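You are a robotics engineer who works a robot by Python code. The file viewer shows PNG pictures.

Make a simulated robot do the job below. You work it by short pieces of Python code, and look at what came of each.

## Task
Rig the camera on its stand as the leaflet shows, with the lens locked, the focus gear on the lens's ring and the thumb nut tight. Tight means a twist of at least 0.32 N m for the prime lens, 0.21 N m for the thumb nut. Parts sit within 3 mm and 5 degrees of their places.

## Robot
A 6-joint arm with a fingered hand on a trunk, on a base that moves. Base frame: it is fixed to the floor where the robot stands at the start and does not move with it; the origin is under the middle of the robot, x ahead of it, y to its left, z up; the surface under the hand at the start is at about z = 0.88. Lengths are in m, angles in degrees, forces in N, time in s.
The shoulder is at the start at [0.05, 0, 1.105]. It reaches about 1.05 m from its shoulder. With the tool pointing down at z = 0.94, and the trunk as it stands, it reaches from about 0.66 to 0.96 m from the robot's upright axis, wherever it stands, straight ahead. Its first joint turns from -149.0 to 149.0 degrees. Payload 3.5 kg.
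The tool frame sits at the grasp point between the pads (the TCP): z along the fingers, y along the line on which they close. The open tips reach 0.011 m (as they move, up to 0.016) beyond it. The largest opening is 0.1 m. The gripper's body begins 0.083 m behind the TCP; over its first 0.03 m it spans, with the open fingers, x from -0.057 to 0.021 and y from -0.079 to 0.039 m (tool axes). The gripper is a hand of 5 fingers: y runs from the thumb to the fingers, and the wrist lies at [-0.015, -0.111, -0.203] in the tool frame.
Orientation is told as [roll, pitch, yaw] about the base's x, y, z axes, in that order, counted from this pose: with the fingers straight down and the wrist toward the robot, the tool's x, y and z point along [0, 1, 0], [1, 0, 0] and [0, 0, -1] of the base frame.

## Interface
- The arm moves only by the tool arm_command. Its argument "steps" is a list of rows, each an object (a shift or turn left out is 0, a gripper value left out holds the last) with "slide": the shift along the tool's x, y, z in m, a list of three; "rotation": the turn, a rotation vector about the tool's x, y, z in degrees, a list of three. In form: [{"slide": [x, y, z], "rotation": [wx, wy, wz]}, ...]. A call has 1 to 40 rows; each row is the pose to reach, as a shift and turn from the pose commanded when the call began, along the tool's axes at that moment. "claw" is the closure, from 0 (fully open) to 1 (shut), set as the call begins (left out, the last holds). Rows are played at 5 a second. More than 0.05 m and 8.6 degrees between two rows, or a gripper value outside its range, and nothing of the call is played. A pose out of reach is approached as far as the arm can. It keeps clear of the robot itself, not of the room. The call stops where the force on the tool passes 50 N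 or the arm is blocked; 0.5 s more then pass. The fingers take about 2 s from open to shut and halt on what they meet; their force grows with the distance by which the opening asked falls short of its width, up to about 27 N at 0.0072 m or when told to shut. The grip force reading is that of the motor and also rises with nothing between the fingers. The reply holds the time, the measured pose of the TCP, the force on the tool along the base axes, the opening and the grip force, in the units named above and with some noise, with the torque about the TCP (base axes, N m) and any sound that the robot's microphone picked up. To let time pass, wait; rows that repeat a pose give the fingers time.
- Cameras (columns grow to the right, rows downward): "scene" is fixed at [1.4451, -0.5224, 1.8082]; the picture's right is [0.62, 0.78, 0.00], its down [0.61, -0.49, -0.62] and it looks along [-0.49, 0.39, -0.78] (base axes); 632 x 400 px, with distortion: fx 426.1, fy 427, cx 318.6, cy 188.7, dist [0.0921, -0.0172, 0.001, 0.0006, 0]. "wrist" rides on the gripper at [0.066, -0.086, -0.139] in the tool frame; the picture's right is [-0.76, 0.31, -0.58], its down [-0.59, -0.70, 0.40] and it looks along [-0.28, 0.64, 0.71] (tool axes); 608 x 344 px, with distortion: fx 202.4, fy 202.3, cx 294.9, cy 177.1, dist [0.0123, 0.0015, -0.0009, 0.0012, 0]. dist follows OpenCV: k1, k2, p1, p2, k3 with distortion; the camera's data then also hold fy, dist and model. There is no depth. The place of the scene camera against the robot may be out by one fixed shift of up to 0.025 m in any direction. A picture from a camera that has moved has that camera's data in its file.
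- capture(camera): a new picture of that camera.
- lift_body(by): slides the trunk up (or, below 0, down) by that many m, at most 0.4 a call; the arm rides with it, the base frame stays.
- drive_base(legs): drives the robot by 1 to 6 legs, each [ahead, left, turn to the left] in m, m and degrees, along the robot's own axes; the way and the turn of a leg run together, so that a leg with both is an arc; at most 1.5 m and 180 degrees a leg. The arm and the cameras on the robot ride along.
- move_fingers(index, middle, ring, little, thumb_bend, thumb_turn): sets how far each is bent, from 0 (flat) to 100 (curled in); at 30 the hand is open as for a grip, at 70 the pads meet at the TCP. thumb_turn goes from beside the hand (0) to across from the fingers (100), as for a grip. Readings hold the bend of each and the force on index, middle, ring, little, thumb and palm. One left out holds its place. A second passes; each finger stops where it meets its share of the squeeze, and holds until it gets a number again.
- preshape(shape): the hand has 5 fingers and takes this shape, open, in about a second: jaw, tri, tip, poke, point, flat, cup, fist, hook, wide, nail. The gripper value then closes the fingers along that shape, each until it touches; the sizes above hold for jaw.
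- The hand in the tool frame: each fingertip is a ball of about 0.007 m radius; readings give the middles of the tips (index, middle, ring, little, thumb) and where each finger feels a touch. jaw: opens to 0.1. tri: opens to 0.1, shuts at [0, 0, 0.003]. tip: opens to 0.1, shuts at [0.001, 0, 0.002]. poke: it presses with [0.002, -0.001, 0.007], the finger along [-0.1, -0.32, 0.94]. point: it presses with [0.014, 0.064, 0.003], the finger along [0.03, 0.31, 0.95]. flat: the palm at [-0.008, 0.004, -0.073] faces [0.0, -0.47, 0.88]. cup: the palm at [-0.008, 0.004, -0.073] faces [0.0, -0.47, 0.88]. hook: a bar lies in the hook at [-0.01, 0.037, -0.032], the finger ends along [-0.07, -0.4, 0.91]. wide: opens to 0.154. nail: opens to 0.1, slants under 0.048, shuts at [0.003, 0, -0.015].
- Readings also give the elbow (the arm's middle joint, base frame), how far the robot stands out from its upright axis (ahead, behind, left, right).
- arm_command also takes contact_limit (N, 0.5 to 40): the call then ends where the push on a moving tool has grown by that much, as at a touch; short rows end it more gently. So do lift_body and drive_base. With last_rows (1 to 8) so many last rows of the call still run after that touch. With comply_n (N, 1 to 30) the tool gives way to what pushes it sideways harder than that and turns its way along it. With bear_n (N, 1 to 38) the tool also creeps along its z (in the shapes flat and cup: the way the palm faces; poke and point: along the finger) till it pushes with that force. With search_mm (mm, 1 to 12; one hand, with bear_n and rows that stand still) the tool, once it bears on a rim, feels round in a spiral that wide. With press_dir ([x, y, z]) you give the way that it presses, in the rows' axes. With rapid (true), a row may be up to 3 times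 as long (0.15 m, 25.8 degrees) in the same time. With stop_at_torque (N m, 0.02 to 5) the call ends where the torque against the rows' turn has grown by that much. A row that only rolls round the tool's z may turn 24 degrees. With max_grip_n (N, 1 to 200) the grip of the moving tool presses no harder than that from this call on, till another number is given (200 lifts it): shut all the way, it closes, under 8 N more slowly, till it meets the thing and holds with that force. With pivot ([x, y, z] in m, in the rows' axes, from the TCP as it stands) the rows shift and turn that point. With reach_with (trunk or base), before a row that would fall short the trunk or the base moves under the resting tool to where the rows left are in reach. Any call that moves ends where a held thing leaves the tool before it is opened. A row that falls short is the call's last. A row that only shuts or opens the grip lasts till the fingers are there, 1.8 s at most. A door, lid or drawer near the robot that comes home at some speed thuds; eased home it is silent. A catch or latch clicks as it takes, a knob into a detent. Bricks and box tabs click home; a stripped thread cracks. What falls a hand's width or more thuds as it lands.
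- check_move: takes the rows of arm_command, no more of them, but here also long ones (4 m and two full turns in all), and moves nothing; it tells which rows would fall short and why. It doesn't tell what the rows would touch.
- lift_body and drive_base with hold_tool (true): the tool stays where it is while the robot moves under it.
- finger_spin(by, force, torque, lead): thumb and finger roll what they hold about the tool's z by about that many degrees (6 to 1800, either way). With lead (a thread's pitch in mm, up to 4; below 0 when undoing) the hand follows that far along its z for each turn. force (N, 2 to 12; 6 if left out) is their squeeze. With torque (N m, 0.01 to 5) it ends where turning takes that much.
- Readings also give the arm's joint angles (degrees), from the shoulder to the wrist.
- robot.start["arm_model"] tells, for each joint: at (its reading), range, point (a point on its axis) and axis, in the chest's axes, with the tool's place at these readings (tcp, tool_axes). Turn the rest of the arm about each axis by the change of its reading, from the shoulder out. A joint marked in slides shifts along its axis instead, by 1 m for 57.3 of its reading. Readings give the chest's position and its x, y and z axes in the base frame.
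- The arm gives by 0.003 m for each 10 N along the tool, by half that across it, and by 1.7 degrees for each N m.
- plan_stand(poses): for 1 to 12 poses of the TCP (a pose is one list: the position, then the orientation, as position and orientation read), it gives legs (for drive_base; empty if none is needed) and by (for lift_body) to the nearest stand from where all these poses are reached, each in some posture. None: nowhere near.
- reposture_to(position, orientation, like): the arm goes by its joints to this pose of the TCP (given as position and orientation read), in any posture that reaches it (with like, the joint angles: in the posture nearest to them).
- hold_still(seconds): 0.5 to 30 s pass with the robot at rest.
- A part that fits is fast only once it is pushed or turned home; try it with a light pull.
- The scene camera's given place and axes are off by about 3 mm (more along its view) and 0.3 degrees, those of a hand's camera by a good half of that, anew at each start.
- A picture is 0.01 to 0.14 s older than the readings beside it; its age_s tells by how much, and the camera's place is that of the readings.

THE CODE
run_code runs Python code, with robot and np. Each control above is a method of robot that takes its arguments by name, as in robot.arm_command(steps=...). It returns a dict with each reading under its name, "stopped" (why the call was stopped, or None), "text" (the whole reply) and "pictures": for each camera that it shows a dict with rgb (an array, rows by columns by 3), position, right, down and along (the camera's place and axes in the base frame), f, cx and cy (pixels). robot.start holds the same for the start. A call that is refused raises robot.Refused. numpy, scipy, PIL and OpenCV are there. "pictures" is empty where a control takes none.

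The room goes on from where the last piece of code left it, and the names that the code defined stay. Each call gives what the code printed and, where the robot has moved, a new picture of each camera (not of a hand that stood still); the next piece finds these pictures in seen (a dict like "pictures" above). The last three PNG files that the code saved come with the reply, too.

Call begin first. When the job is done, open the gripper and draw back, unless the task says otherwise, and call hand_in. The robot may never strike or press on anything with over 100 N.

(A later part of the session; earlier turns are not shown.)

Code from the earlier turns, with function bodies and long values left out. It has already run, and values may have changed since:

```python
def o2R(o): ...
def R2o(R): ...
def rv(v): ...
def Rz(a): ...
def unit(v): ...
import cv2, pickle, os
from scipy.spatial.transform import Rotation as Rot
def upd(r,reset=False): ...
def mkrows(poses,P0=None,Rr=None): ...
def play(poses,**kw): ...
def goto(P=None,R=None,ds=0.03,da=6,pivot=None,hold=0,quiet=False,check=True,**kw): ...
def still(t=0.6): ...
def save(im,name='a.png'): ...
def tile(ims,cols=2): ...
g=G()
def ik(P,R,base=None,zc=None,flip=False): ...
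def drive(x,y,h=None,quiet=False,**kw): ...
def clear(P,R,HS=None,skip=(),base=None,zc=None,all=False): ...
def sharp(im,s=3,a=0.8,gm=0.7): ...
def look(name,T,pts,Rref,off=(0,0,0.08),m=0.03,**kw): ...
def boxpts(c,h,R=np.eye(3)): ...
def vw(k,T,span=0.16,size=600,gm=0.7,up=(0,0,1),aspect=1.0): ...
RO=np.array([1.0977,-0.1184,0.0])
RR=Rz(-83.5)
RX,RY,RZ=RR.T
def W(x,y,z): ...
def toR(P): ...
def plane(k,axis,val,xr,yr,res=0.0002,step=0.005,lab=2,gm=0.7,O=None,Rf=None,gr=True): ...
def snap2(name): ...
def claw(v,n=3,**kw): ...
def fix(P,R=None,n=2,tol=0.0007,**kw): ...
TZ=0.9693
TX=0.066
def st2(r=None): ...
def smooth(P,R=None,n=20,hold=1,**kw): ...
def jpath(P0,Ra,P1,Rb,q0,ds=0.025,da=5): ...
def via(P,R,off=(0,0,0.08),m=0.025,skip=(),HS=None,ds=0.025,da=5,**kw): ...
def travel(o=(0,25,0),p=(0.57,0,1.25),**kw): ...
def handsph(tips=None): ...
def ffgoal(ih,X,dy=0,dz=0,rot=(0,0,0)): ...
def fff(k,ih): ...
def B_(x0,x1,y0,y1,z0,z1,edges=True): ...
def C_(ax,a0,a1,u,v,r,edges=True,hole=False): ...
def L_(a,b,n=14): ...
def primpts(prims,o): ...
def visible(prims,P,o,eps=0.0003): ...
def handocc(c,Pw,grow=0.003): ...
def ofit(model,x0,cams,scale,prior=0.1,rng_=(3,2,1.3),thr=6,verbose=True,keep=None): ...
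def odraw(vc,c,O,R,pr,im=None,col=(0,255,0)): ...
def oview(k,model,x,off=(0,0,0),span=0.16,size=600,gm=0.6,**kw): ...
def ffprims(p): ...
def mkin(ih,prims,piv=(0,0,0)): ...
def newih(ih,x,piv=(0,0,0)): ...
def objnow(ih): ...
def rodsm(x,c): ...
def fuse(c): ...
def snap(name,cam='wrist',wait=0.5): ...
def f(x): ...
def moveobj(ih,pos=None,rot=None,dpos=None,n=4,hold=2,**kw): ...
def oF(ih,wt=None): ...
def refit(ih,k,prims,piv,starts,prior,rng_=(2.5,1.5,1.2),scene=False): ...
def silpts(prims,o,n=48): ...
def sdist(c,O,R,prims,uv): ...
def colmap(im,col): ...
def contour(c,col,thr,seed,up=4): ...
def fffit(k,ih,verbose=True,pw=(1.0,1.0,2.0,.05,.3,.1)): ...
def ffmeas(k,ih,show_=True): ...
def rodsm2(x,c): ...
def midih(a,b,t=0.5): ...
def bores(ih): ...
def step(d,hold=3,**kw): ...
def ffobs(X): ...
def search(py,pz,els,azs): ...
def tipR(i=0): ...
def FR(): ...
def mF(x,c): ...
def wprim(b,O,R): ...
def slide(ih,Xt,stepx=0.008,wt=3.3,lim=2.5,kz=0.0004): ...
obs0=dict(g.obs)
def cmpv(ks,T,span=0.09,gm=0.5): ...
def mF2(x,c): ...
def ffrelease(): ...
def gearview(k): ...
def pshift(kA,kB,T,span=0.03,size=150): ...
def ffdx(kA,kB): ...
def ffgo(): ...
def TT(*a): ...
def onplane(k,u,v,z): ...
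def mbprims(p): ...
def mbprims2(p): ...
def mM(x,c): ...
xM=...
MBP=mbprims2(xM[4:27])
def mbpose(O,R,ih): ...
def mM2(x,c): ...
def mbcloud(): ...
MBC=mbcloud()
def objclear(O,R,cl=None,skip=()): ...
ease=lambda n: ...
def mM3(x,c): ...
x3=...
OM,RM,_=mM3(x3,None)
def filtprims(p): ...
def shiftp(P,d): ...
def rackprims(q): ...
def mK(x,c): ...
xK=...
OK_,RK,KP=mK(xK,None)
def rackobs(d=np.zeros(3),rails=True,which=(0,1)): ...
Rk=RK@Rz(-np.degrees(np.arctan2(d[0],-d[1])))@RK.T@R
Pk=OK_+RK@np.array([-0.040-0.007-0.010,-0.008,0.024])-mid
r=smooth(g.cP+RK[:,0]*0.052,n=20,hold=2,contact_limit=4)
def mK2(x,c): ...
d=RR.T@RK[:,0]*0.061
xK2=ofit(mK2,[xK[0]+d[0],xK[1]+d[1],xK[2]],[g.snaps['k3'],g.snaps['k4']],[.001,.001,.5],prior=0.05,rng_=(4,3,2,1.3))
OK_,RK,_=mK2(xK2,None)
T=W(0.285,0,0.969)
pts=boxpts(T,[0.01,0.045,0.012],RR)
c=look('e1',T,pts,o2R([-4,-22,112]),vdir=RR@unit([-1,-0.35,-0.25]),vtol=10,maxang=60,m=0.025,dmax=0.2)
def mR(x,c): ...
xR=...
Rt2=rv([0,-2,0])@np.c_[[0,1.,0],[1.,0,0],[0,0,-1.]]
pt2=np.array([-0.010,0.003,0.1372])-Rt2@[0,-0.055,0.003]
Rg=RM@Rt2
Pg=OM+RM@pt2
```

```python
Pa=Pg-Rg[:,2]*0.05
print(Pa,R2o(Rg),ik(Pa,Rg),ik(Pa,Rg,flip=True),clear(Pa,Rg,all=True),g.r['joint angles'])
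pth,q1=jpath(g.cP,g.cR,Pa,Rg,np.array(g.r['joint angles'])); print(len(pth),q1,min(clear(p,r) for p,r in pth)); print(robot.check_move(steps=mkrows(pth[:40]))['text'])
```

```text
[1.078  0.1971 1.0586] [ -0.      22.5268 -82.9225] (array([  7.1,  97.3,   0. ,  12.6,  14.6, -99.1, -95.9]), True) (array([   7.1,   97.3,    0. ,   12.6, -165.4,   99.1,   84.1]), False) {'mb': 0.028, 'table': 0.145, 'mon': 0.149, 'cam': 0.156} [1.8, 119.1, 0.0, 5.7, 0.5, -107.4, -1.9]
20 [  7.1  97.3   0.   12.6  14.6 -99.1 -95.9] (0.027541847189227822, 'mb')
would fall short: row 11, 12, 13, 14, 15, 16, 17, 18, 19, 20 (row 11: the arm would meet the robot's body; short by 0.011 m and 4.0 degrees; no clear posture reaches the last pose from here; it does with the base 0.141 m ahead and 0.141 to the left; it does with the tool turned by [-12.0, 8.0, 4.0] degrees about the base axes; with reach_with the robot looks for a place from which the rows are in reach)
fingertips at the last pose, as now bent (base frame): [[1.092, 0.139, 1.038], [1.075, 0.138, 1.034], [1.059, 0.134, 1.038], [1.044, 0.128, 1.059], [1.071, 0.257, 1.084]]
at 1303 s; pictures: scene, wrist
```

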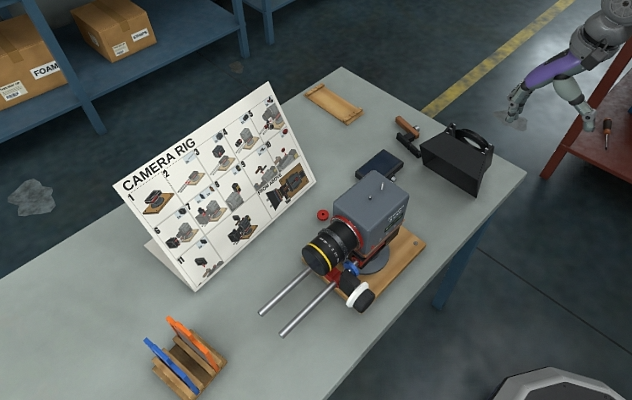

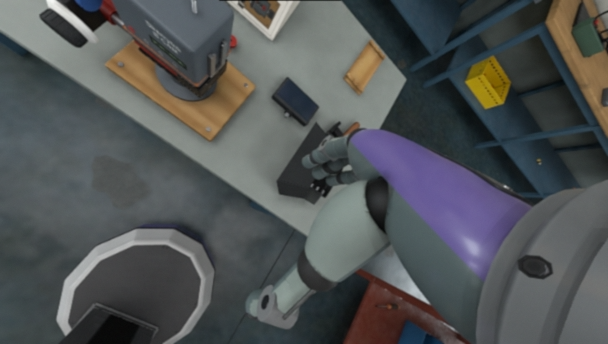

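```python
ih2=(Rg.T@(OM-Pg),Rg.T@RM)
def pl(P,R): return [float(v) for v in np.r_[P,R2o(R)]]
pick=[pl(Pg,Rg),pl(Pa,Rg),pl(*mbpose(OM+[0,0,0.03],RM,ih2)),pl(*mbpose(OM+[0,0,0.04],RR,ih2))]
thr=[pl(*mbpose(W(X,0,z),RR@rv([ro,0,0]),ih2)) for X,z,ro in((0.295,0.969,-3),(0.295,1.01,0),(0.22,0.969,0),(0.168,0.969,0),(0.168,1.0,0))]
for nm,ps in(('pick',pick),('thr',thr),('all',pick+thr)):
    r=robot.plan_stand(poses=ps); print(nm,r['text'])
for b in [(1.8,0.22),(1.67,0.06),(1.6,0.65),(1.7,0.5),(1.75,-0.1),(1.75,0.05),(1.65,0.15)]:
    print(b,[ik(np.array(p[:3]),o2R(p[3:]),base=(b[0],b[1],-173.5))[0][3:].tolist() for p in (pick[1],pick[3],thr[0],thr[3])])
```

```text
pick legs: [[0.15, -0.45, 0.0]]
by: 0.0
thr legs: [[0.15, 0.15, 0.0]]
by: 0.0
all legs: None
by: None
(1.8, 0.22) [[12.4, 14.6, -99.0, -95.4], [14.7, 38.4, -107.6, -101.7], [20.6, 30.9, -73.2, -58.6], [17.8, 34.8, -80.1, -63.9]]
(1.67, 0.06) [[6.4, 13.7, -104.2, -110.7], [11.1, 35.1, -117.7, -115.2], [9.2, 31.8, -76.8, -59.9], [6.9, 36.3, -85.7, -67.3]]
(1.6, 0.65) [[10.1, 12.0, -89.6, -55.4], [5.7, 36.4, -84.0, -68.9], [34.1, 18.5, -61.1, -34.7], [28.5, 23.2, -64.6, -38.4]]
(1.7, 0.5) [[10.2, 13.8, -93.2, -70.8], [8.4, 39.1, -93.7, -82.4], [29.2, 23.6, -64.7, -43.7], [24.4, 28.2, -69.5, -48.0]]
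(1.75, -0.1) [[14.0, 12.4, -105.0, -121.6], [19.9, 32.2, -120.5, -122.6], [8.5, 36.7, -86.1, -73.3], [8.3, 39.2, -95.6, -80.7]]
(1.75, 0.05) [[10.9, 13.8, -102.9, -109.9], [15.4, 35.5, -115.8, -113.5], [12.5, 33.5, -78.6, -64.5], [10.7, 37.2, -87.2, -71.0]]
(1.65, 0.15) [[4.2, 14.4, -102.7, -102.2], [7.8, 36.9, -114.5, -109.0], [11.7, 29.0, -72.7, -54.1], [8.5, 34.0, -80.6, -60.9]]
at 1303 s; pictures: scene, wrist
```

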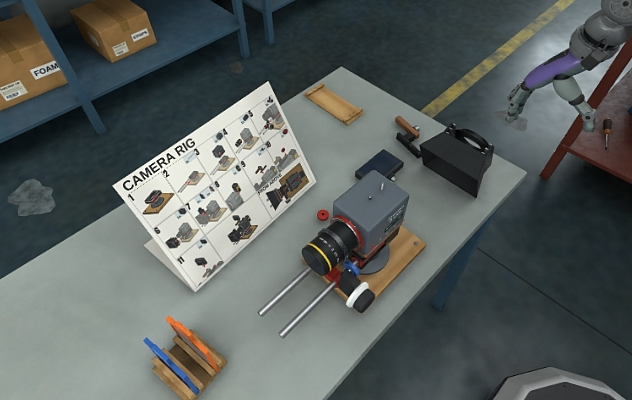

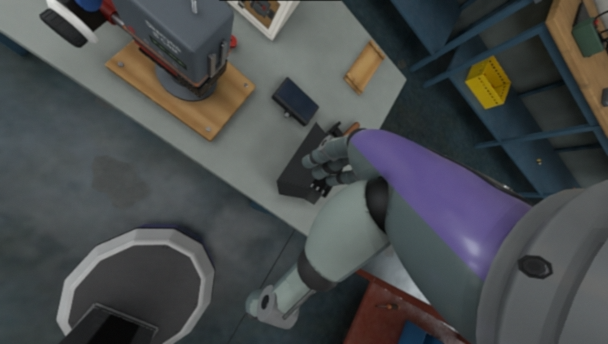

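```python
drive(1.60,0.68,-150)
via(Pa,Rg,m=0.02); fix(Pa,Rg); snap2('n1'); print(g.r['joint angles'])
x3=ofit(mM3,x3,[g.snaps['n1'],g.snaps['m16']],[.001,.001,.001,.5,.5],prior=np.array([.1,.1,.3,.1,.3]),rng_=(3,2,1.3),thr=4)
x3b=ofit(mM3,x3,[g.snaps['n1']],[.001,.001,.001,.5,.5],prior=np.array([.2,.2,.6,.3,.6]),rng_=(2,1.3),thr=4)
save(tile([oview(k,mM3,x3b,(0.03,0,0.09),0.24,700,0.5) for k in('n1','n1s')]))
```

```text
t 1307.5 P [1.1163, 0.4086, 1.2504] o [-0.1, 25.3, -149.6] F [0.9, 0.3, 0.6] T [0.02, 0.04, -0.03] w 0.1141 gf 0.0 stop: None
   base [1.6106, 0.6968, -149.6] [0.657, 0.312, 0.31, 0.31]
[-11.3, 97.6, 0.0, 11.6, 12.2, -89.7, -54.8]
fit [ 1.0609  0.3148  0.9011  0.2445 23.9998] n [162, 306] med 0.29
fit [ 1.0614  0.3144  0.9028 -0.2852 23.5023] n [179] med 0.24
at 1313 s; pictures: scene, wrist, a.png
```

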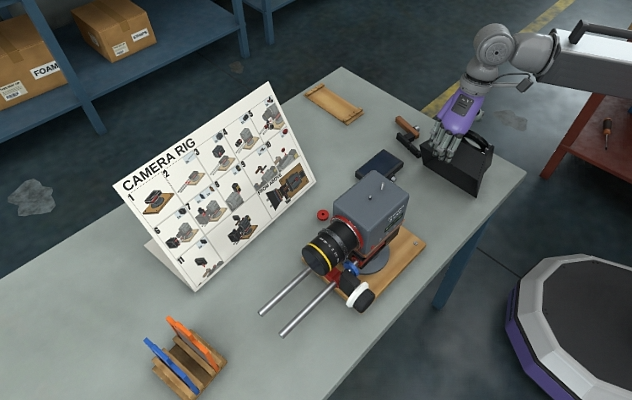

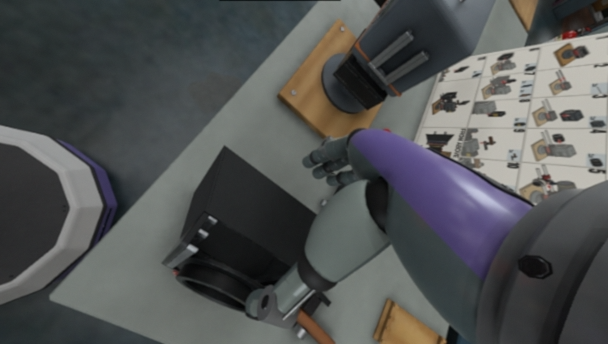

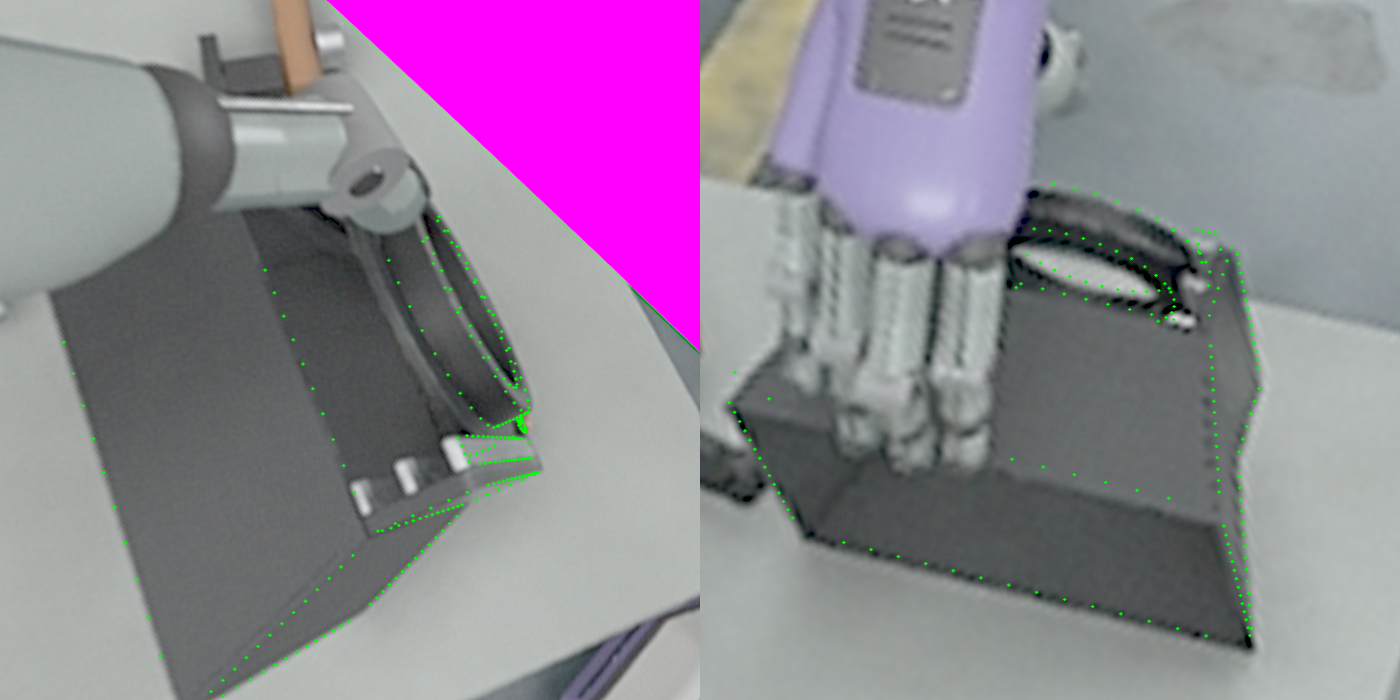

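```python
def mM4(x,c):
    O=np.array(x[:3]); j=x[5:].reshape(-1,3)
    if c is not None and c.get('idx') is not None: O=O+j[c['idx']]
    return O,Rz(x[3])@RR@rv([0,x[4],0]),MBP
ks=['n1','m16','m15','k4s','n1s']; cams=[dict(g.snaps[k],idx=min(i,3)) for i,k in enumerate(ks)]
for t0 in (24.5,26.5):
    x4=ofit(mM4,np.r_[x3[:4],t0,np.zeros(12)],cams,np.r_[.001,.001,.001,.5,.5,[.0007]*9,[.0015]*3],prior=np.r_[[.1]*5,[1]*12],rng_=(3,2,1.5,1.2),thr=4)
O,R,_=mM4(x4,None); print([(O+R@np.array(q))[2].round(4) for q in([0.0932,.085,0.02],[0.0256,0.03,-0.0123])])
save(tile([odraw(vw(k,O+R@[0.03,0,0.09],0.24,700,0.5),c,*mM4(x4,c)) for k,c in zip(ks,cams) if k in('n1','m16','k4s','n1s')]))
```

```text
fit [ 1.0607  0.3146  0.9014  0.3196 24.4394 -0.0001  0.0003  0.0001  0.0005  0.0001 -0.0003 -0.0003 -0.0007  0.0001  0.0007 -0.0006 -0.0001] n [168, 316, 248, 179, 142] med 0.23
fit [ 1.0606  0.3145  0.9013  0.342  24.4616 -0.0001  0.0002 -0.0001  0.0005  0.0002 -0.0002 -0.0003 -0.0006  0.0003  0.0007 -0.0004  0.    ] n [162, 317, 249, 180, 142] med 0.24
[np.float64(0.8809), np.float64(0.8795)]
at 1313 s; pictures: a.png
```

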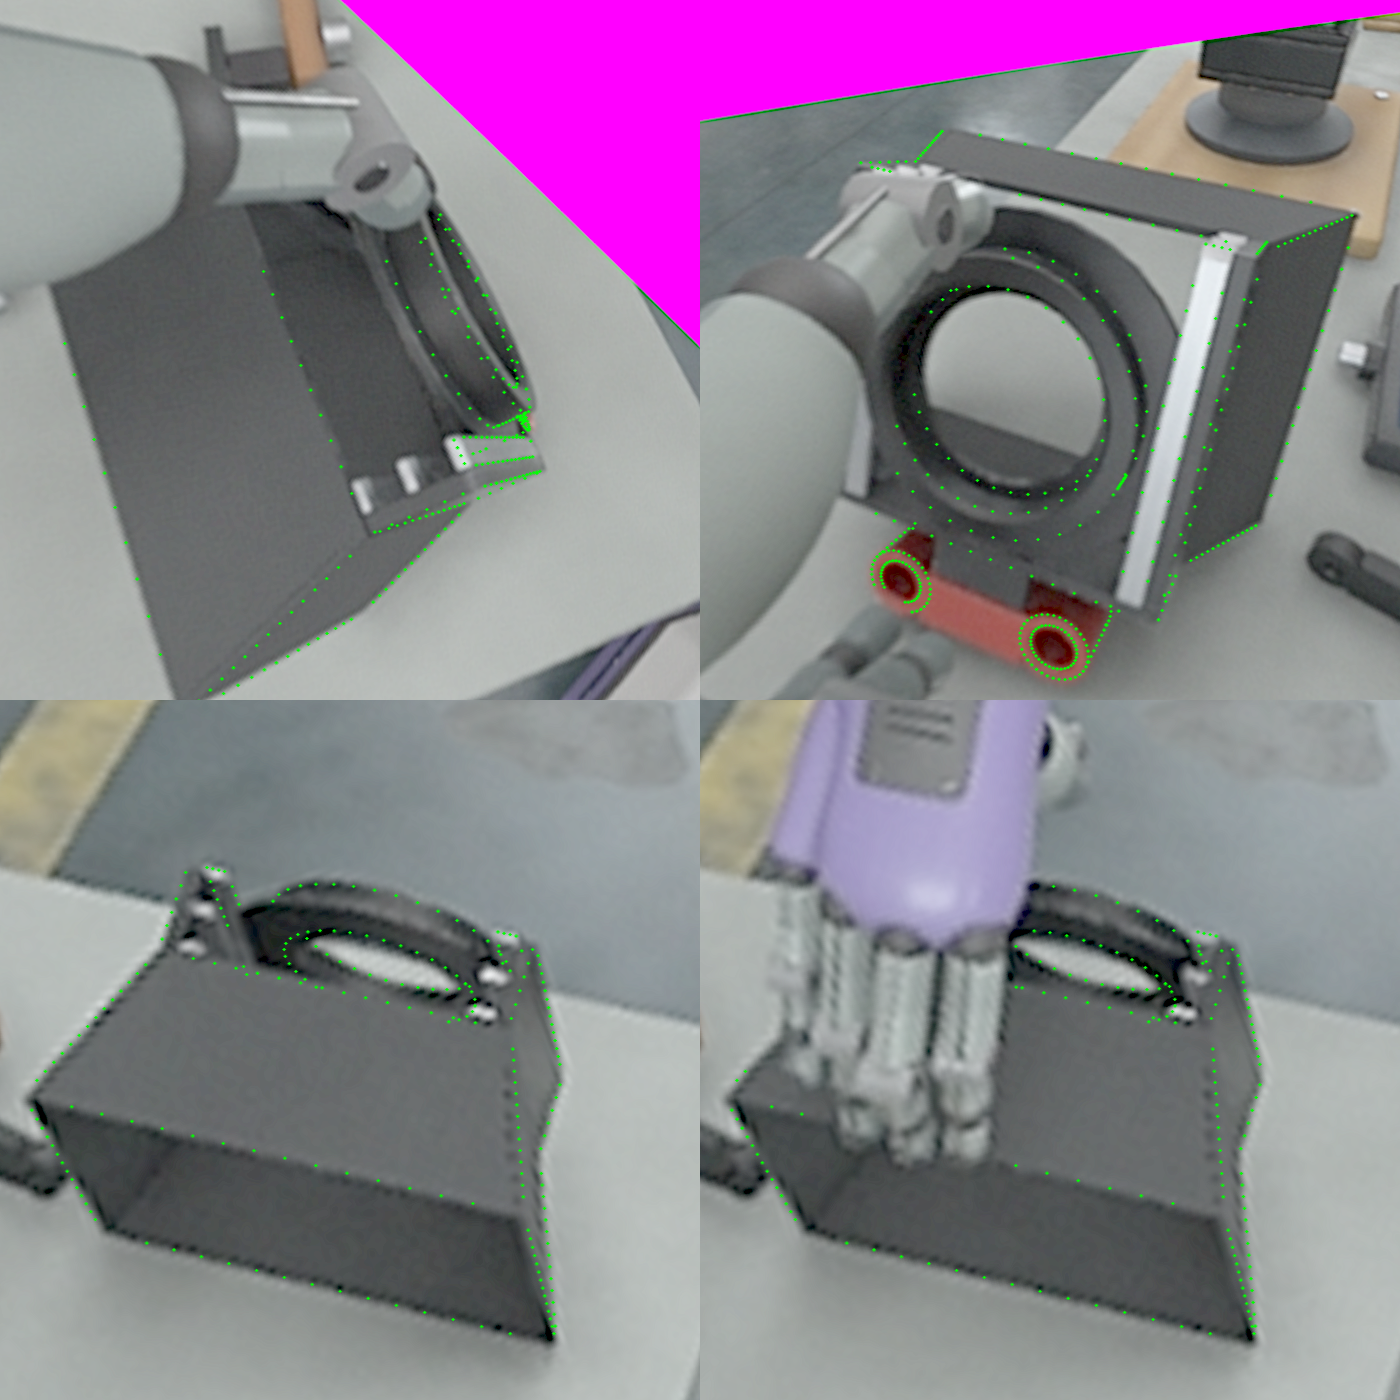

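```python
OM,RM,_=mM4(x4,None); pt2=np.array([-0.010,0.003,0.1362])-Rt2@[0,-0.055,0.003]; Rg=RM@Rt2; Pg=OM+RM@pt2
goto(Pg-Rg[:,2]*0.018,Rg,ds=0.01,quiet=True); fix(Pg-Rg[:,2]*0.018,Rg)
r=goto(g.cP+Rg[:,2]*0.018,ds=0.003,contact_limit=1.5,hold=1); fix(Pg,Rg); st2()
def inM(O,R): 
    print('tips',[(R.T@(g.P+g.R@np.array(t)-O)).round(4).tolist() for t in g.r['fingertips']]); print('touch',[None if t is None else (R.T@(g.P+g.R@np.array(t)-O)).round(4).tolist() for t in (g.r.get('touch') or [])])
inM(OM,RM); snap('n2')
claw(1.0,8,max_grip_n=16); st2(); snap2('n3'); inM(OM,RM); print(g.r['gripper_width'])
ih2=(g.R.T@(OM-g.P),g.R.T@RM); pv2=np.array([0.04,0,0.14])
ih2,x,m=refit(ih2,'n3',MBP,pv2,[0]*6,[.3,.3,.5,.3,.3,.3],rng_=(2.5,1.8,1.2),scene=True)
save(tile([oview(k,m,x,(0.03,0,0.09),0.24,700,0.5) for k in('n3','n3s')]))
```

```text
t 1316.6 P [1.0736, 0.2157, 1.0117] o [-0.5, 22.5, -83.1] F [1.0, 0.4, -1.1] T [0.0, -0.01, 0.02] w 0.1141 gf 0.0 stop: None
   > joints allow a turn about the tool's z of: [150.0, 0.0]
1317.6 [1.0759 0.2174 1.0114] [0.1, -0.8, 0.1] [-0.01, -0.01, -0.01] [0.1, 0.0, 0.0, 0.0, 0.1, 0.1] []
tips [[0.1065, 0.0095, 0.1473], [0.1074, -0.0077, 0.1421], [0.108, -0.0232, 0.147], [0.1033, -0.0394, 0.1677], [-0.0207, 0.0034, 0.1391]]
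touch []
1321.1 [1.0761 0.2173 1.0115] [-0.1, -0.57, 0.13] [0.08, -0.07, 0.03] [8.2, 5.2, 1.7, 0.1, 14.4, 0.0] [-0.0078, -0.0051, -0.0071, None, 0.0036]
tips [[0.099, 0.0115, 0.1422], [0.0959, -0.0063, 0.139], [0.0975, -0.0231, 0.1414], [0.091, -0.038, 0.1594], [-0.011, 0.0037, 0.1365]]
touch [[0.0906, 0.0114, 0.1499], [0.0907, -0.0062, 0.1483], [0.0907, -0.0229, 0.1508], None, [-0.0054, 0.0049, 0.1368]]
0.0948
fit [ 0.0002 -0.0011 -0.004   0.466  -0.0428  0.3427  0.0019 -0.0018] n [151, 136] med 0.33
at 1322 s; pictures: scene, wrist, a.png
```

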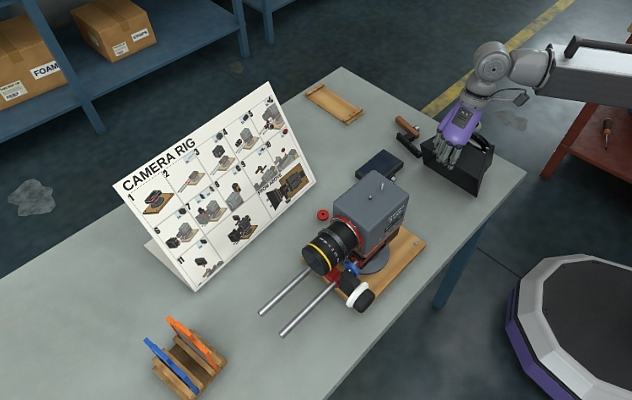

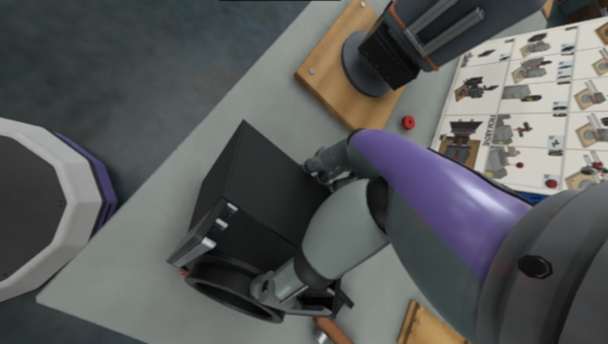

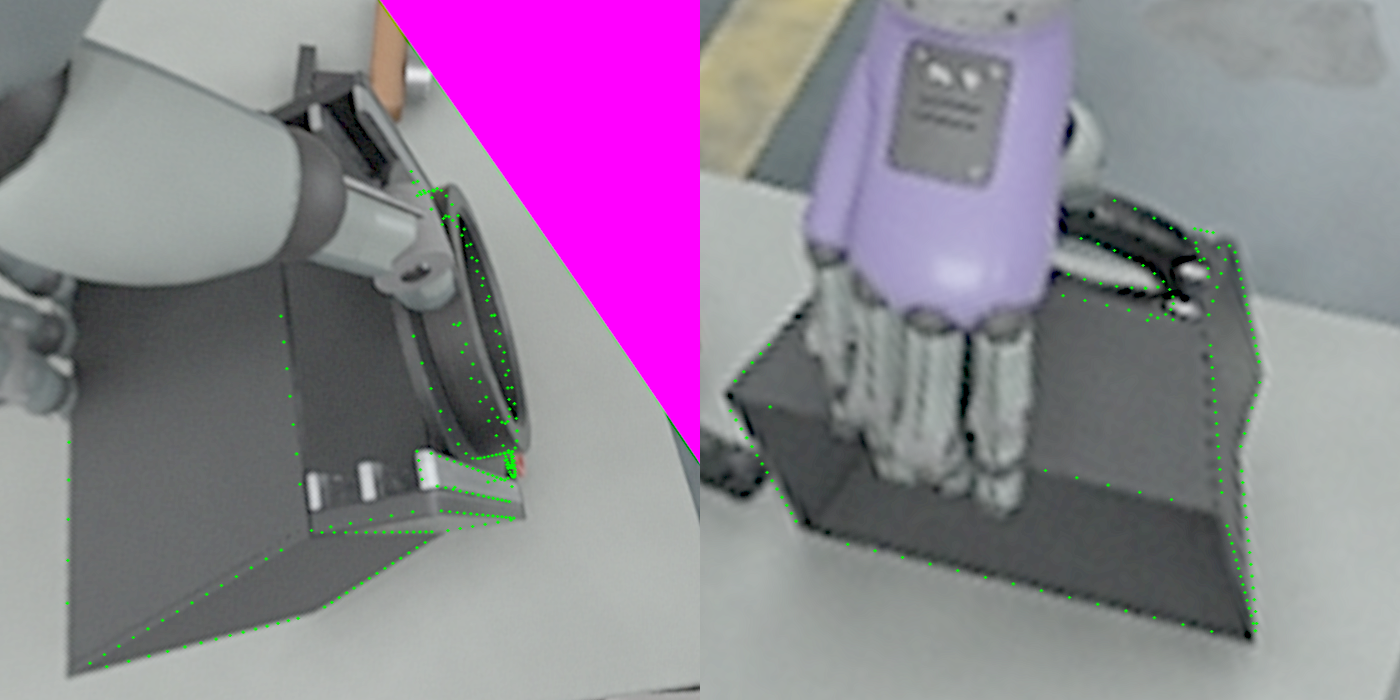

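```python
c=g.snaps['n2']; O,R,_=mM4(x4,None)
def inplane(k,O,R,axis,val,xr,yr,res=0.0001,gm=0.55): return plane(k,axis,val,xr,yr,res,0.005,2,gm,O,R)
A=inplane('n2',O,R,'z',0.1405,(-0.025,0.045),(0.01,0.075)); B=inplane('n1',O,R,'z',0.1405,(-0.025,0.045),(0.01,0.075))
O1,R1,_=mM(xM,dict(idx=0)); C=inplane('m1',O1,R1,'z',0.1405,(-0.025,0.045),(0.01,0.075)); D=inplane('m1',O1,R1,'z',0.1405,(-0.025,0.045),(-0.075,-0.01))
save(tile([A,B,C,D]))
```

```text
at 1322 s; pictures: a.png
```

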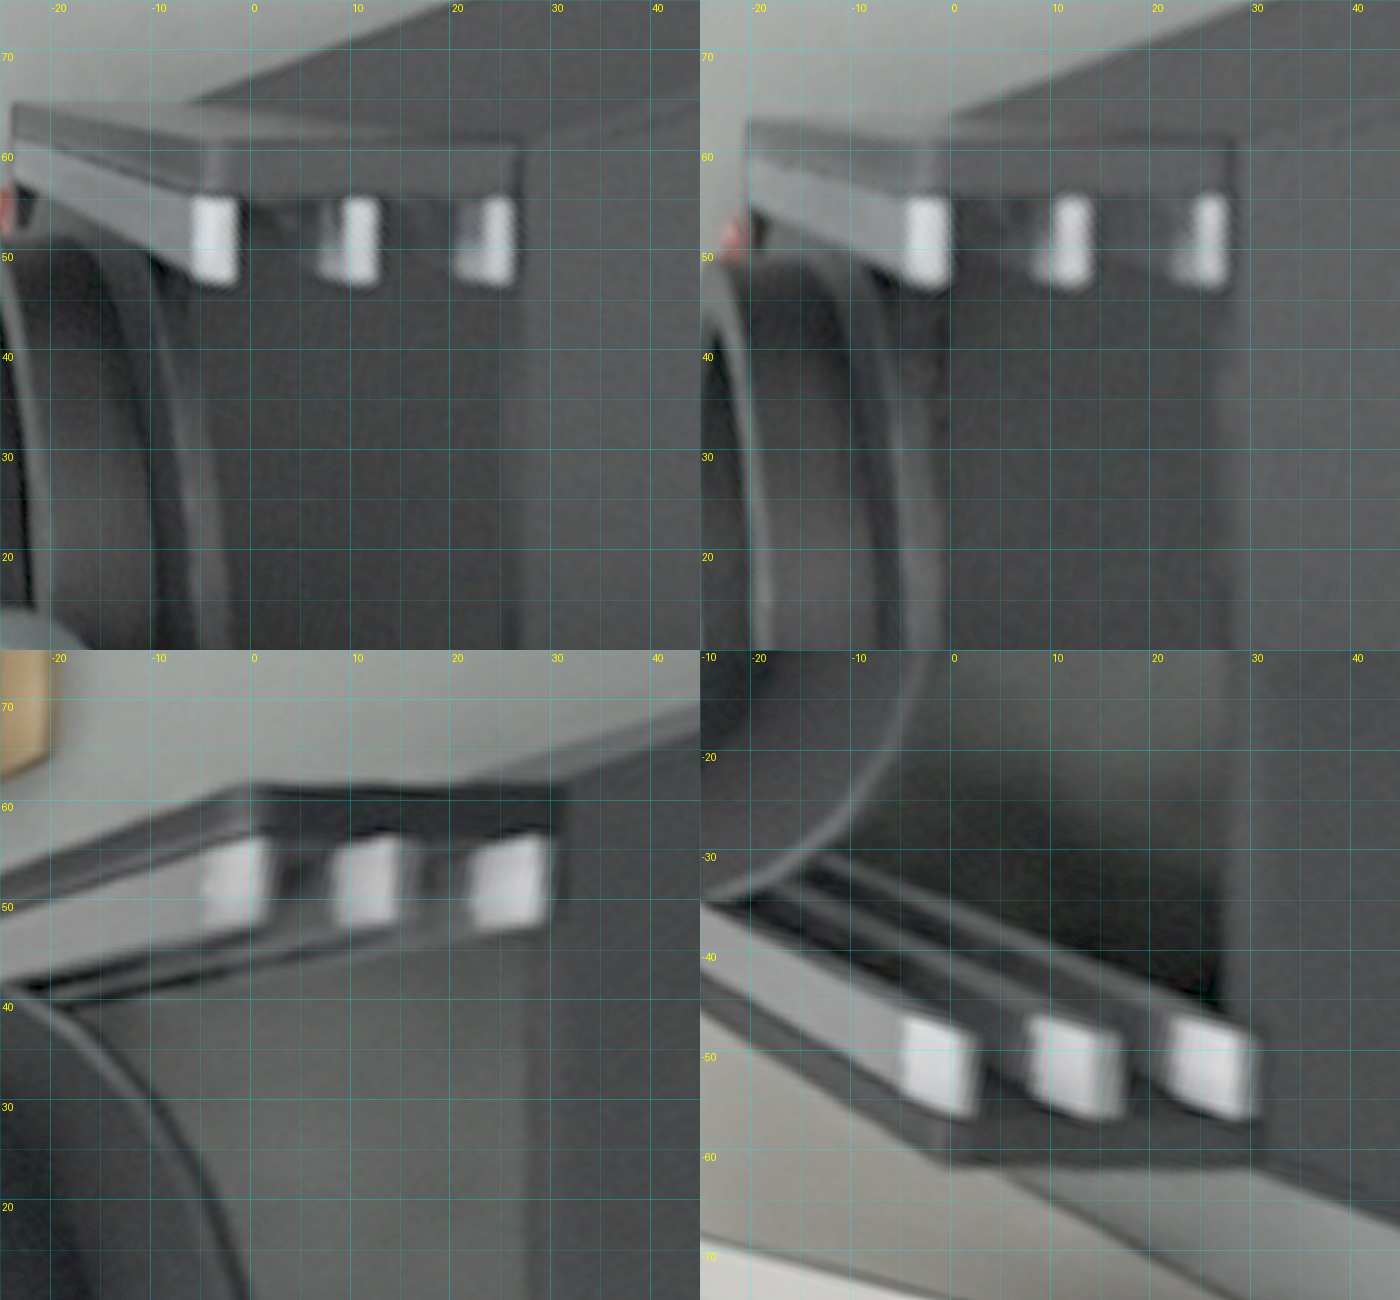

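```python
names='cl,sx0,sx1,sw,sz0,sz1,hx,hw,hz0,hz1,rr,ri,rx,fr,zc,cr,hw0,hz00,hz10,r0,r1,ra,rp,rt,rz,fx0,fx1'.split(',')
def mbprims3(p):
    P=mbprims(p[:19]); r0,r1,ra,rp,rt,rz,fx0,fx1=p[19:27]; sz0=p[4]
    P=[b for b in P if not(b.get('cyl') and abs(b['h'][0]-p[13])<1e-9)]
    P.append(C_('x',fx0,fx1,0,p[14],p[13]))
    for s in(1,-1):
        for i in range(3): P.append(B_(ra+i*rp-rt,ra+i*rp+rt,s*r0,s*r1,sz0+0.003,rz,edges=(i==0)))
        for i in(1,2):
            xc=ra+i*rp; P+=[L_([xc+rt,s*r0,rz],[xc+rt,s*r1,rz],4),L_([xc-rt,s*r0,rz],[xc+rt,s*r0,rz],3),L_([xc-rt,s*r1,rz],[xc+rt,s*r1,rz],3)]
    return P
p3=np.r_[xM[4:23],0.047,0.055,-0.0012,0.0137,0.002,0.1412,-0.003,0.0]
ksA=['m1','m2','m3','m5']; ksB=['m15','m16','n1','n2']
cams=[dict(g.snaps[k],idx=i,grp=int(k in ksB)) for i,k in enumerate(ksA+ksB)]
def mAll(x,c):
    p=x[9:36]; j=x[36:].reshape(-1,3)[c['idx']]
    if c['grp']==0: return np.array([x[0],x[1],0.88+p[6]+x[3]])+j,Rz(x[2])@np.array([[0,0,1],[0,1,0],[-1,0,0.]]),mbprims3(p)
    return np.array(x[4:7])+j,Rz(x[7])@RR@rv([0,x[8],0]),mbprims3(p)
x0=np.r_[xM[:4],x4[:5],p3,np.zeros(24)]; pr_=np.r_[.1,.1,.1,2,[.1]*5,[.3]*27,[1]*24]; pr_[9+14]=3
import time; t0=time.time()
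xA=ofit(mAll,x0,cams,np.r_[.001,.001,.5,.0003,.001,.001,.001,.5,.5,[.001]*27,[.0007]*24],prior=pr_,rng_=(2.2,1.6,1.2),thr=4); print(time.time()-t0)
print({n:round(float(v),4) for n,v in zip(names,xA[9:36])})
O,R,_=mAll(xA,cams[-1])
save(tile([odraw(vw(k,O+R@[0.03,0.02,0.1],0.18,700,0.5),c,*mAll(xA,c)) for k,c in zip(ksA+ksB,cams) if k in('n1','n2')]))
```

```text
fit [ 0.7215  0.0309  6.5713 -0.      1.0606  0.3147  0.9003  0.2501 24.2011  0.0256 -0.0023  0.0285  0.0611  0.0276  0.1424  0.0933  0.0851  0.0202  0.1516
  0.0437  0.0348 -0.0138  0.056   0.0859  0.0124  0.0616  0.0288  0.1405  0.0472  0.0551 -0.0015  0.0137  0.0018  0.1422 -0.0032  0.0002 -0.0011  0.0004
 -0.0014 -0.0001 -0.0008  0.0004  0.0002 -0.0004 -0.0021  0.0004  0.0011 -0.0004  0.0001 -0.0009 -0.      0.001  -0.0004 -0.0004 -0.0002  0.0003  0.001
 -0.0003  0.0014 -0.    ] n [471, 507, 451, 432, 361, 457, 271, 254] med 0.23
57.02095127105713
{'cl': 0.0256, 'sx0': -0.0023, 'sx1': 0.0285, 'sw': 0.0611, 'sz0': 0.0276, 'sz1': 0.1424, 'hx': 0.0933, 'hw': 0.0851, 'hz0': 0.0202, 'hz1': 0.1516, 'rr': 0.0437, 'ri': 0.0348, 'rx': -0.0138, 'fr': 0.056, 'zc': 0.0859, 'cr': 0.0124, 'hw0': 0.0616, 'hz00': 0.0288, 'hz10': 0.1405, 'r0': 0.0472, 'r1': 0.0551, 'ra': -0.0015, 'rp': 0.0137, 'rt': 0.0018, 'rz': 0.1422, 'fx0': -0.0032, 'fx1': 0.0002}
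at 1322 s; pictures: a.png
```

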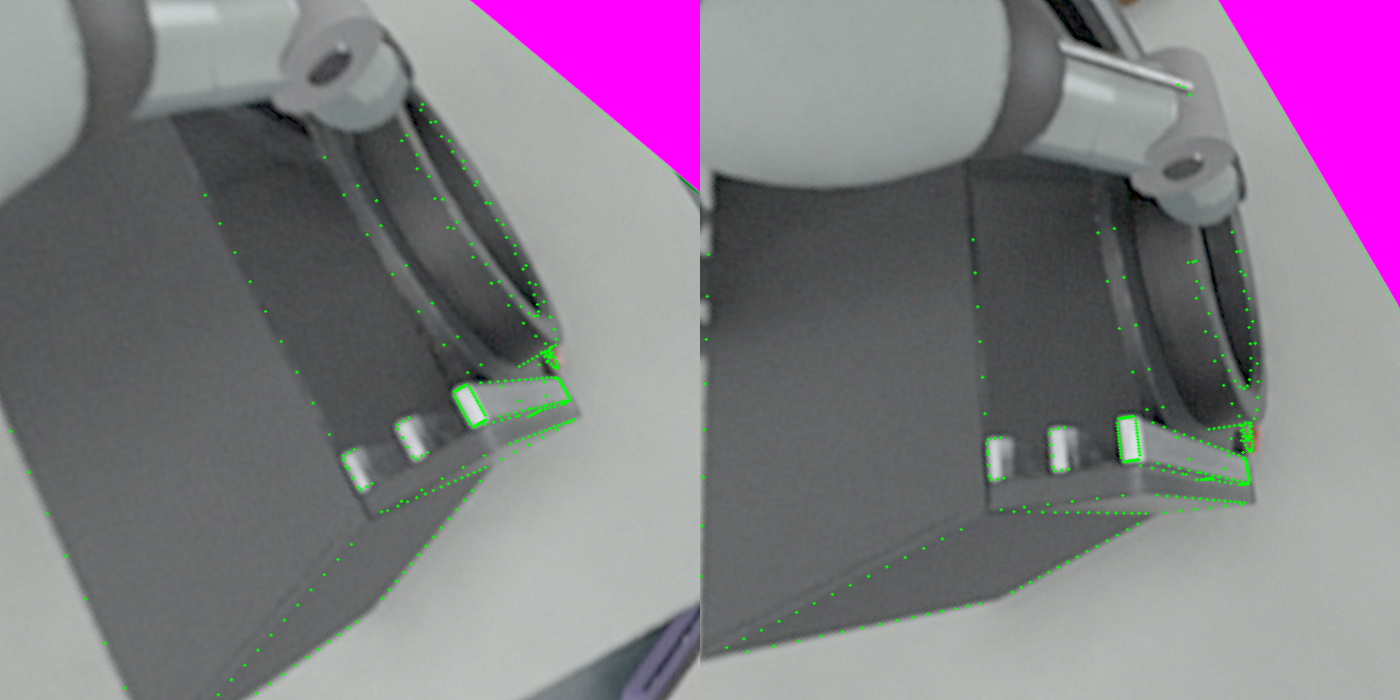

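```python
pM=xA[9:36].copy(); pM[12]=-0.0152; MBP=mbprims3(pM); pickle.dump(pM,open('mb3.pkl','wb'))
OM=np.array(xA[4:7]); RM=Rz(xA[7])@RR@rv([0,xA[8],0])
# same fit on the picture before closing (box at a known place) and after closing
out={}
for k,st in(('n2',[-0.001,0,0,0,0,0]),('n3',[-0.0025,0,0,0,0,0])):
    c=g.snaps[k]; ih=(c['tR'].T@(OM-c['tP']),c['tR'].T@RM)
    out[k],x,m=refit(ih,k,MBP,pv2,st,[.2,.2,1.0,.2,.2,.2],rng_=(2.2,1.6,1.2))
ih2=out['n3']; A=oview('n3',m,x,(0.03,0.02,0.1),0.18,700,0.5)
for i in range(4):
    smooth(g.cP+[0,0,0.002],n=2,hold=2); st2()
snap('n4'); ih2b,x,m=refit(ih2,'n4',MBP,pv2,[0]*6,[.2,.2,.4,.2,.2,.2],rng_=(2.5,1.8,1.2)); inM(g.P+g.R@ih2b[0],g.R@ih2b[1])
save(tile([A,oview('n4',m,x,(0.03,0.02,0.1),0.18,700,0.5)]))
```

```text
fit [-0.002  -0.0001  0.0001 -0.0397 -0.0137 -0.136   0.      0.    ] n [262] med 0.22
fit [-0.0035 -0.0002 -0.0011  0.1377 -0.1913 -0.2994  0.      0.    ] n [297] med 0.24
1322.7 [1.0756 0.2152 1.0128] [0.04, 0.21, -1.88] [0.01, -0.03, -0.02] [8.6, 5.3, 1.6, 0.1, 14.7, 0.0] [-0.0072, -0.0036, -0.0066, None, 0.0036]
1323.6 [1.0771 0.2158 1.0138] [0.05, -0.1, -2.7] [-0.07, -0.04, 0.02] [8.7, 5.3, 1.9, 0.0, 14.7, 0.1] [-0.0076, -0.0051, -0.0076, None, 0.0039]
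1324.7 [1.0741 0.2155 1.0134] [0.03, 0.17, -3.68] [-0.18, -0.07, 0.01] [8.6, 5.3, 2.4, 0.1, 14.6, 0.0] [-0.007, -0.0048, -0.0081, None, 0.0039]
1325.6 [1.0765 0.2169 1.0175] [-0.02, 0.52, -3.25] [-0.19, -0.03, 0.03] [8.4, 5.6, 2.3, 0.0, 14.8, 0.1] [-0.0067, -0.0044, -0.0078, None, 0.0037]
fit [ 0.0003 -0.0001 -0.0003 -0.8874 -0.2976 -0.0339  0.      0.    ] n [303] med 0.27
tips [[0.1026, 0.0124, 0.1438], [0.0995, -0.0054, 0.1404], [0.1025, -0.0209, 0.1434], [0.0952, -0.0373, 0.1604], [-0.0075, 0.0043, 0.1392]]
touch [[0.0961, 0.0123, 0.1511], [0.0949, -0.0054, 0.149], [0.094, -0.0214, 0.1511], None, [-0.0019, 0.0046, 0.1384]]
at 1326 s; pictures: scene, wrist, a.png
```

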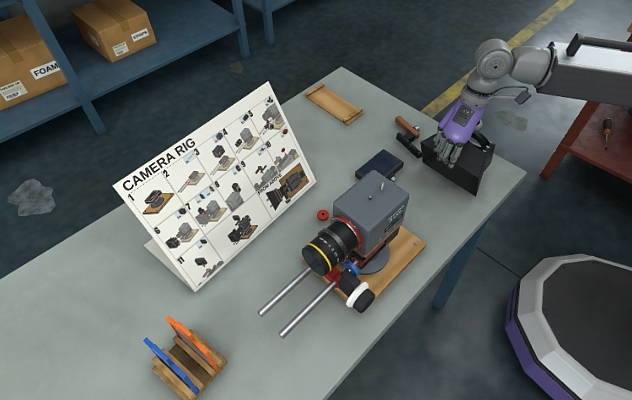

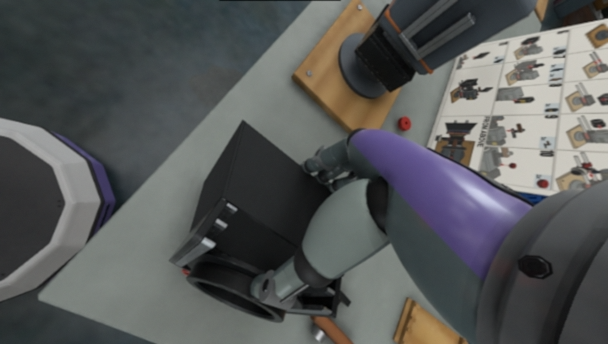

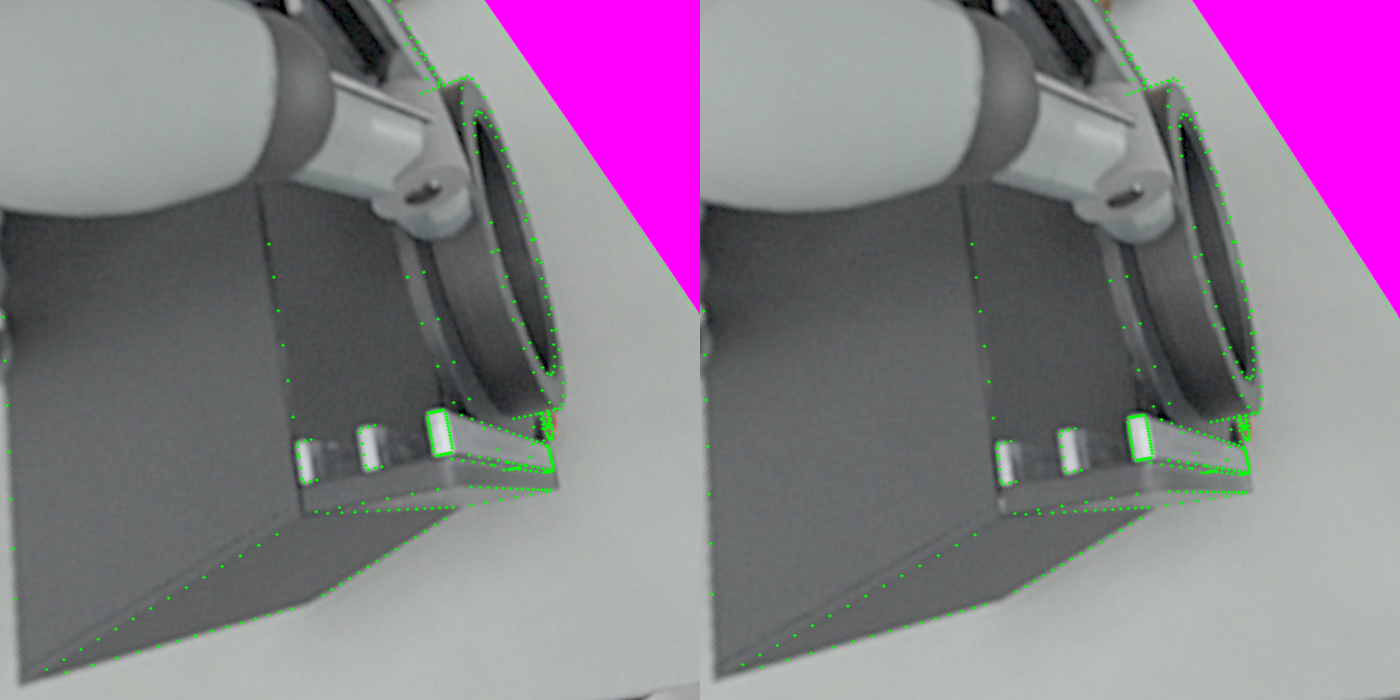

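```python
ih2=ih2b; O=g.P+g.R@ih2[0]; R0_=g.R@ih2[1]; w=Rot.from_matrix(RR@R0_.T).as_rotvec(degrees=True); poses=[]
for t in ease(12):
    R=rv(w*t)@R0_; low=(MBC@R.T)[:,2].min(); poses.append(mbpose(np.array([O[0],O[1]-0.05*t,0.889-low]),R,ih2))
print(robot.check_move(steps=mkrows(poses))['text'][:80],objclear(np.array([O[0],O[1]-0.05,0.889-low]),R,skip=('mb',)))
obs0.pop('mb'); g.obs={**obs0,**rackobs()}
play(poses+[poses[-1]]); st2(); snap('n5'); ih2b,x,m=refit(ih2,'n5',MBP,pv2,[0]*6,[.2,.2,.4,.2,.2,.2],rng_=(2.5,1.8,1.2))
still(4); st2(); snap('n6'); ih2c,x,m=refit(ih2b,'n6',MBP,pv2,[0]*6,[.2,.2,.4,.2,.2,.2],rng_=(2.5,1.8,1.2)); inM(g.P+g.R@ih2c[0],g.R@ih2c[1]); oF(ih2c)
```

```text
every row is in reach
fingertips at the last pose, as now bent (base frame): [[1 {'table': 0.009, 'mon': 0.036, 'handle': 0.042}
1328.8 [1.0662 0.2197 1.042 ] [0.1, 0.9, -2.5] [-0.12, -0.05, -0.01] [8.4, 5.0, 1.8, 0.0, 14.9, 0.0] [-0.0059, -0.0031, -0.007, None, 0.0039]
fit [-0.0005 -0.     -0.0004  0.3602 -0.2209 -0.1386  0.      0.    ] n [295] med 0.21
1333.3 [1.0661 0.2198 1.0419] [-0.06, -0.1, -3.62] [-0.08, 0.01, -0.03] [7.2, 5.6, 1.9, 0.0, 14.5, 0.0] [-0.0058, -0.0037, -0.0069, None, 0.0029]
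fit [-0.     -0.0002 -0.0006 -0.8922  0.4845  0.1823  0.      0.    ] n [292] med 0.2
tips [[0.1021, 0.0122, 0.1464], [0.0988, -0.0044, 0.1402], [0.1016, -0.0209, 0.1447], [0.0955, -0.0374, 0.1613], [-0.007, 0.0032, 0.14]]
touch [[0.095, 0.0127, 0.1517], [0.0953, -0.0047, 0.1492], [0.0963, -0.0227, 0.1512], None, [-0.0027, 0.0032, 0.14]]
obj [-0.3889  0.0015  0.8977] [-0.4  0.4  0.1] F [ 0.2  0.  -3.2] T [0.03 0.14 0.01] fing 29.5
at 1334 s; pictures: scene, wrist
```

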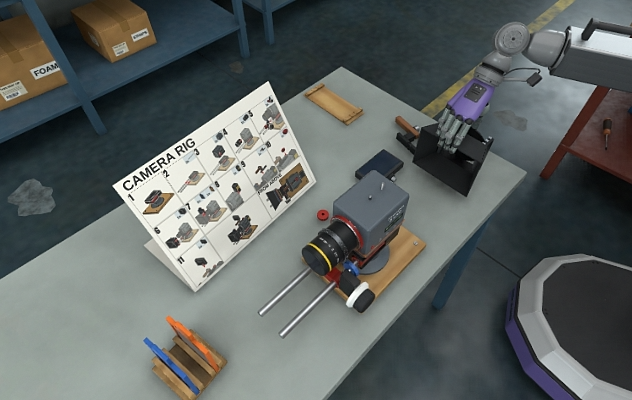

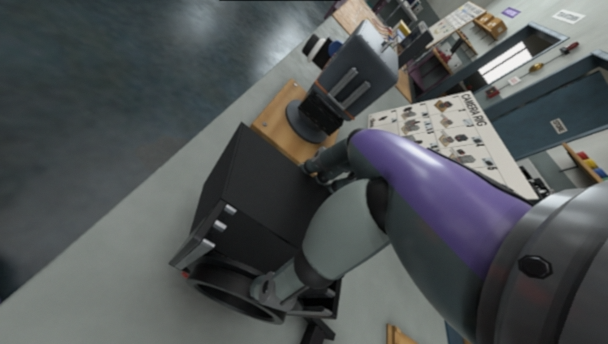

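```python
for k in('n3','n4','n5','n6'):
    i_,x,m=refit(ih2b,k,MBP,pv2,[0]*6,[.05,.05,.05,.05,.05,.05],rng_=(2.2,1.6,1.2,1.2)); print('   thumb',(i_[1].T@(np.array([0,-0.05,0.0035])-i_[0])).round(4),'lip',(i_[1].T@(np.array([0,0.048,-0.005])-i_[0])).round(4))
ims=[]
for k in('n3','n4','n5','n6'):
    ims.append(sharp(cv2.resize(g.snaps[k]['rgb'][200:335,160:300],None,fx=5,fy=5,interpolation=cv2.INTER_CUBIC),3,0.8,0.5))
save(tile(ims))
```

```text
fit [0.0001 0.0001 0.0007 0.5677 0.5137 0.105  0.     0.    ] n [303] med 0.25
   thumb [-0.0018  0.0043  0.1386] lip [0.096  0.0059 0.1492]
fit [ 0.0005  0.0001  0.0006 -0.3856  0.1941  0.1664  0.      0.    ] n [300] med 0.25
   thumb [-0.0022  0.0044  0.139 ] lip [0.0957 0.0057 0.1491]
fit [-0.     -0.      0.      0.0268 -0.0189 -0.0249  0.      0.    ] n [296] med 0.21
   thumb [-0.0017  0.0043  0.1397] lip [0.0962 0.006  0.1494]
fit [-0.0001 -0.0002 -0.0005 -0.8685  0.4835  0.1245  0.      0.    ] n [287] med 0.22
   thumb [-0.0016  0.0046  0.1399] lip [0.0962 0.0059 0.1505]
at 1334 s; pictures: a.png
```

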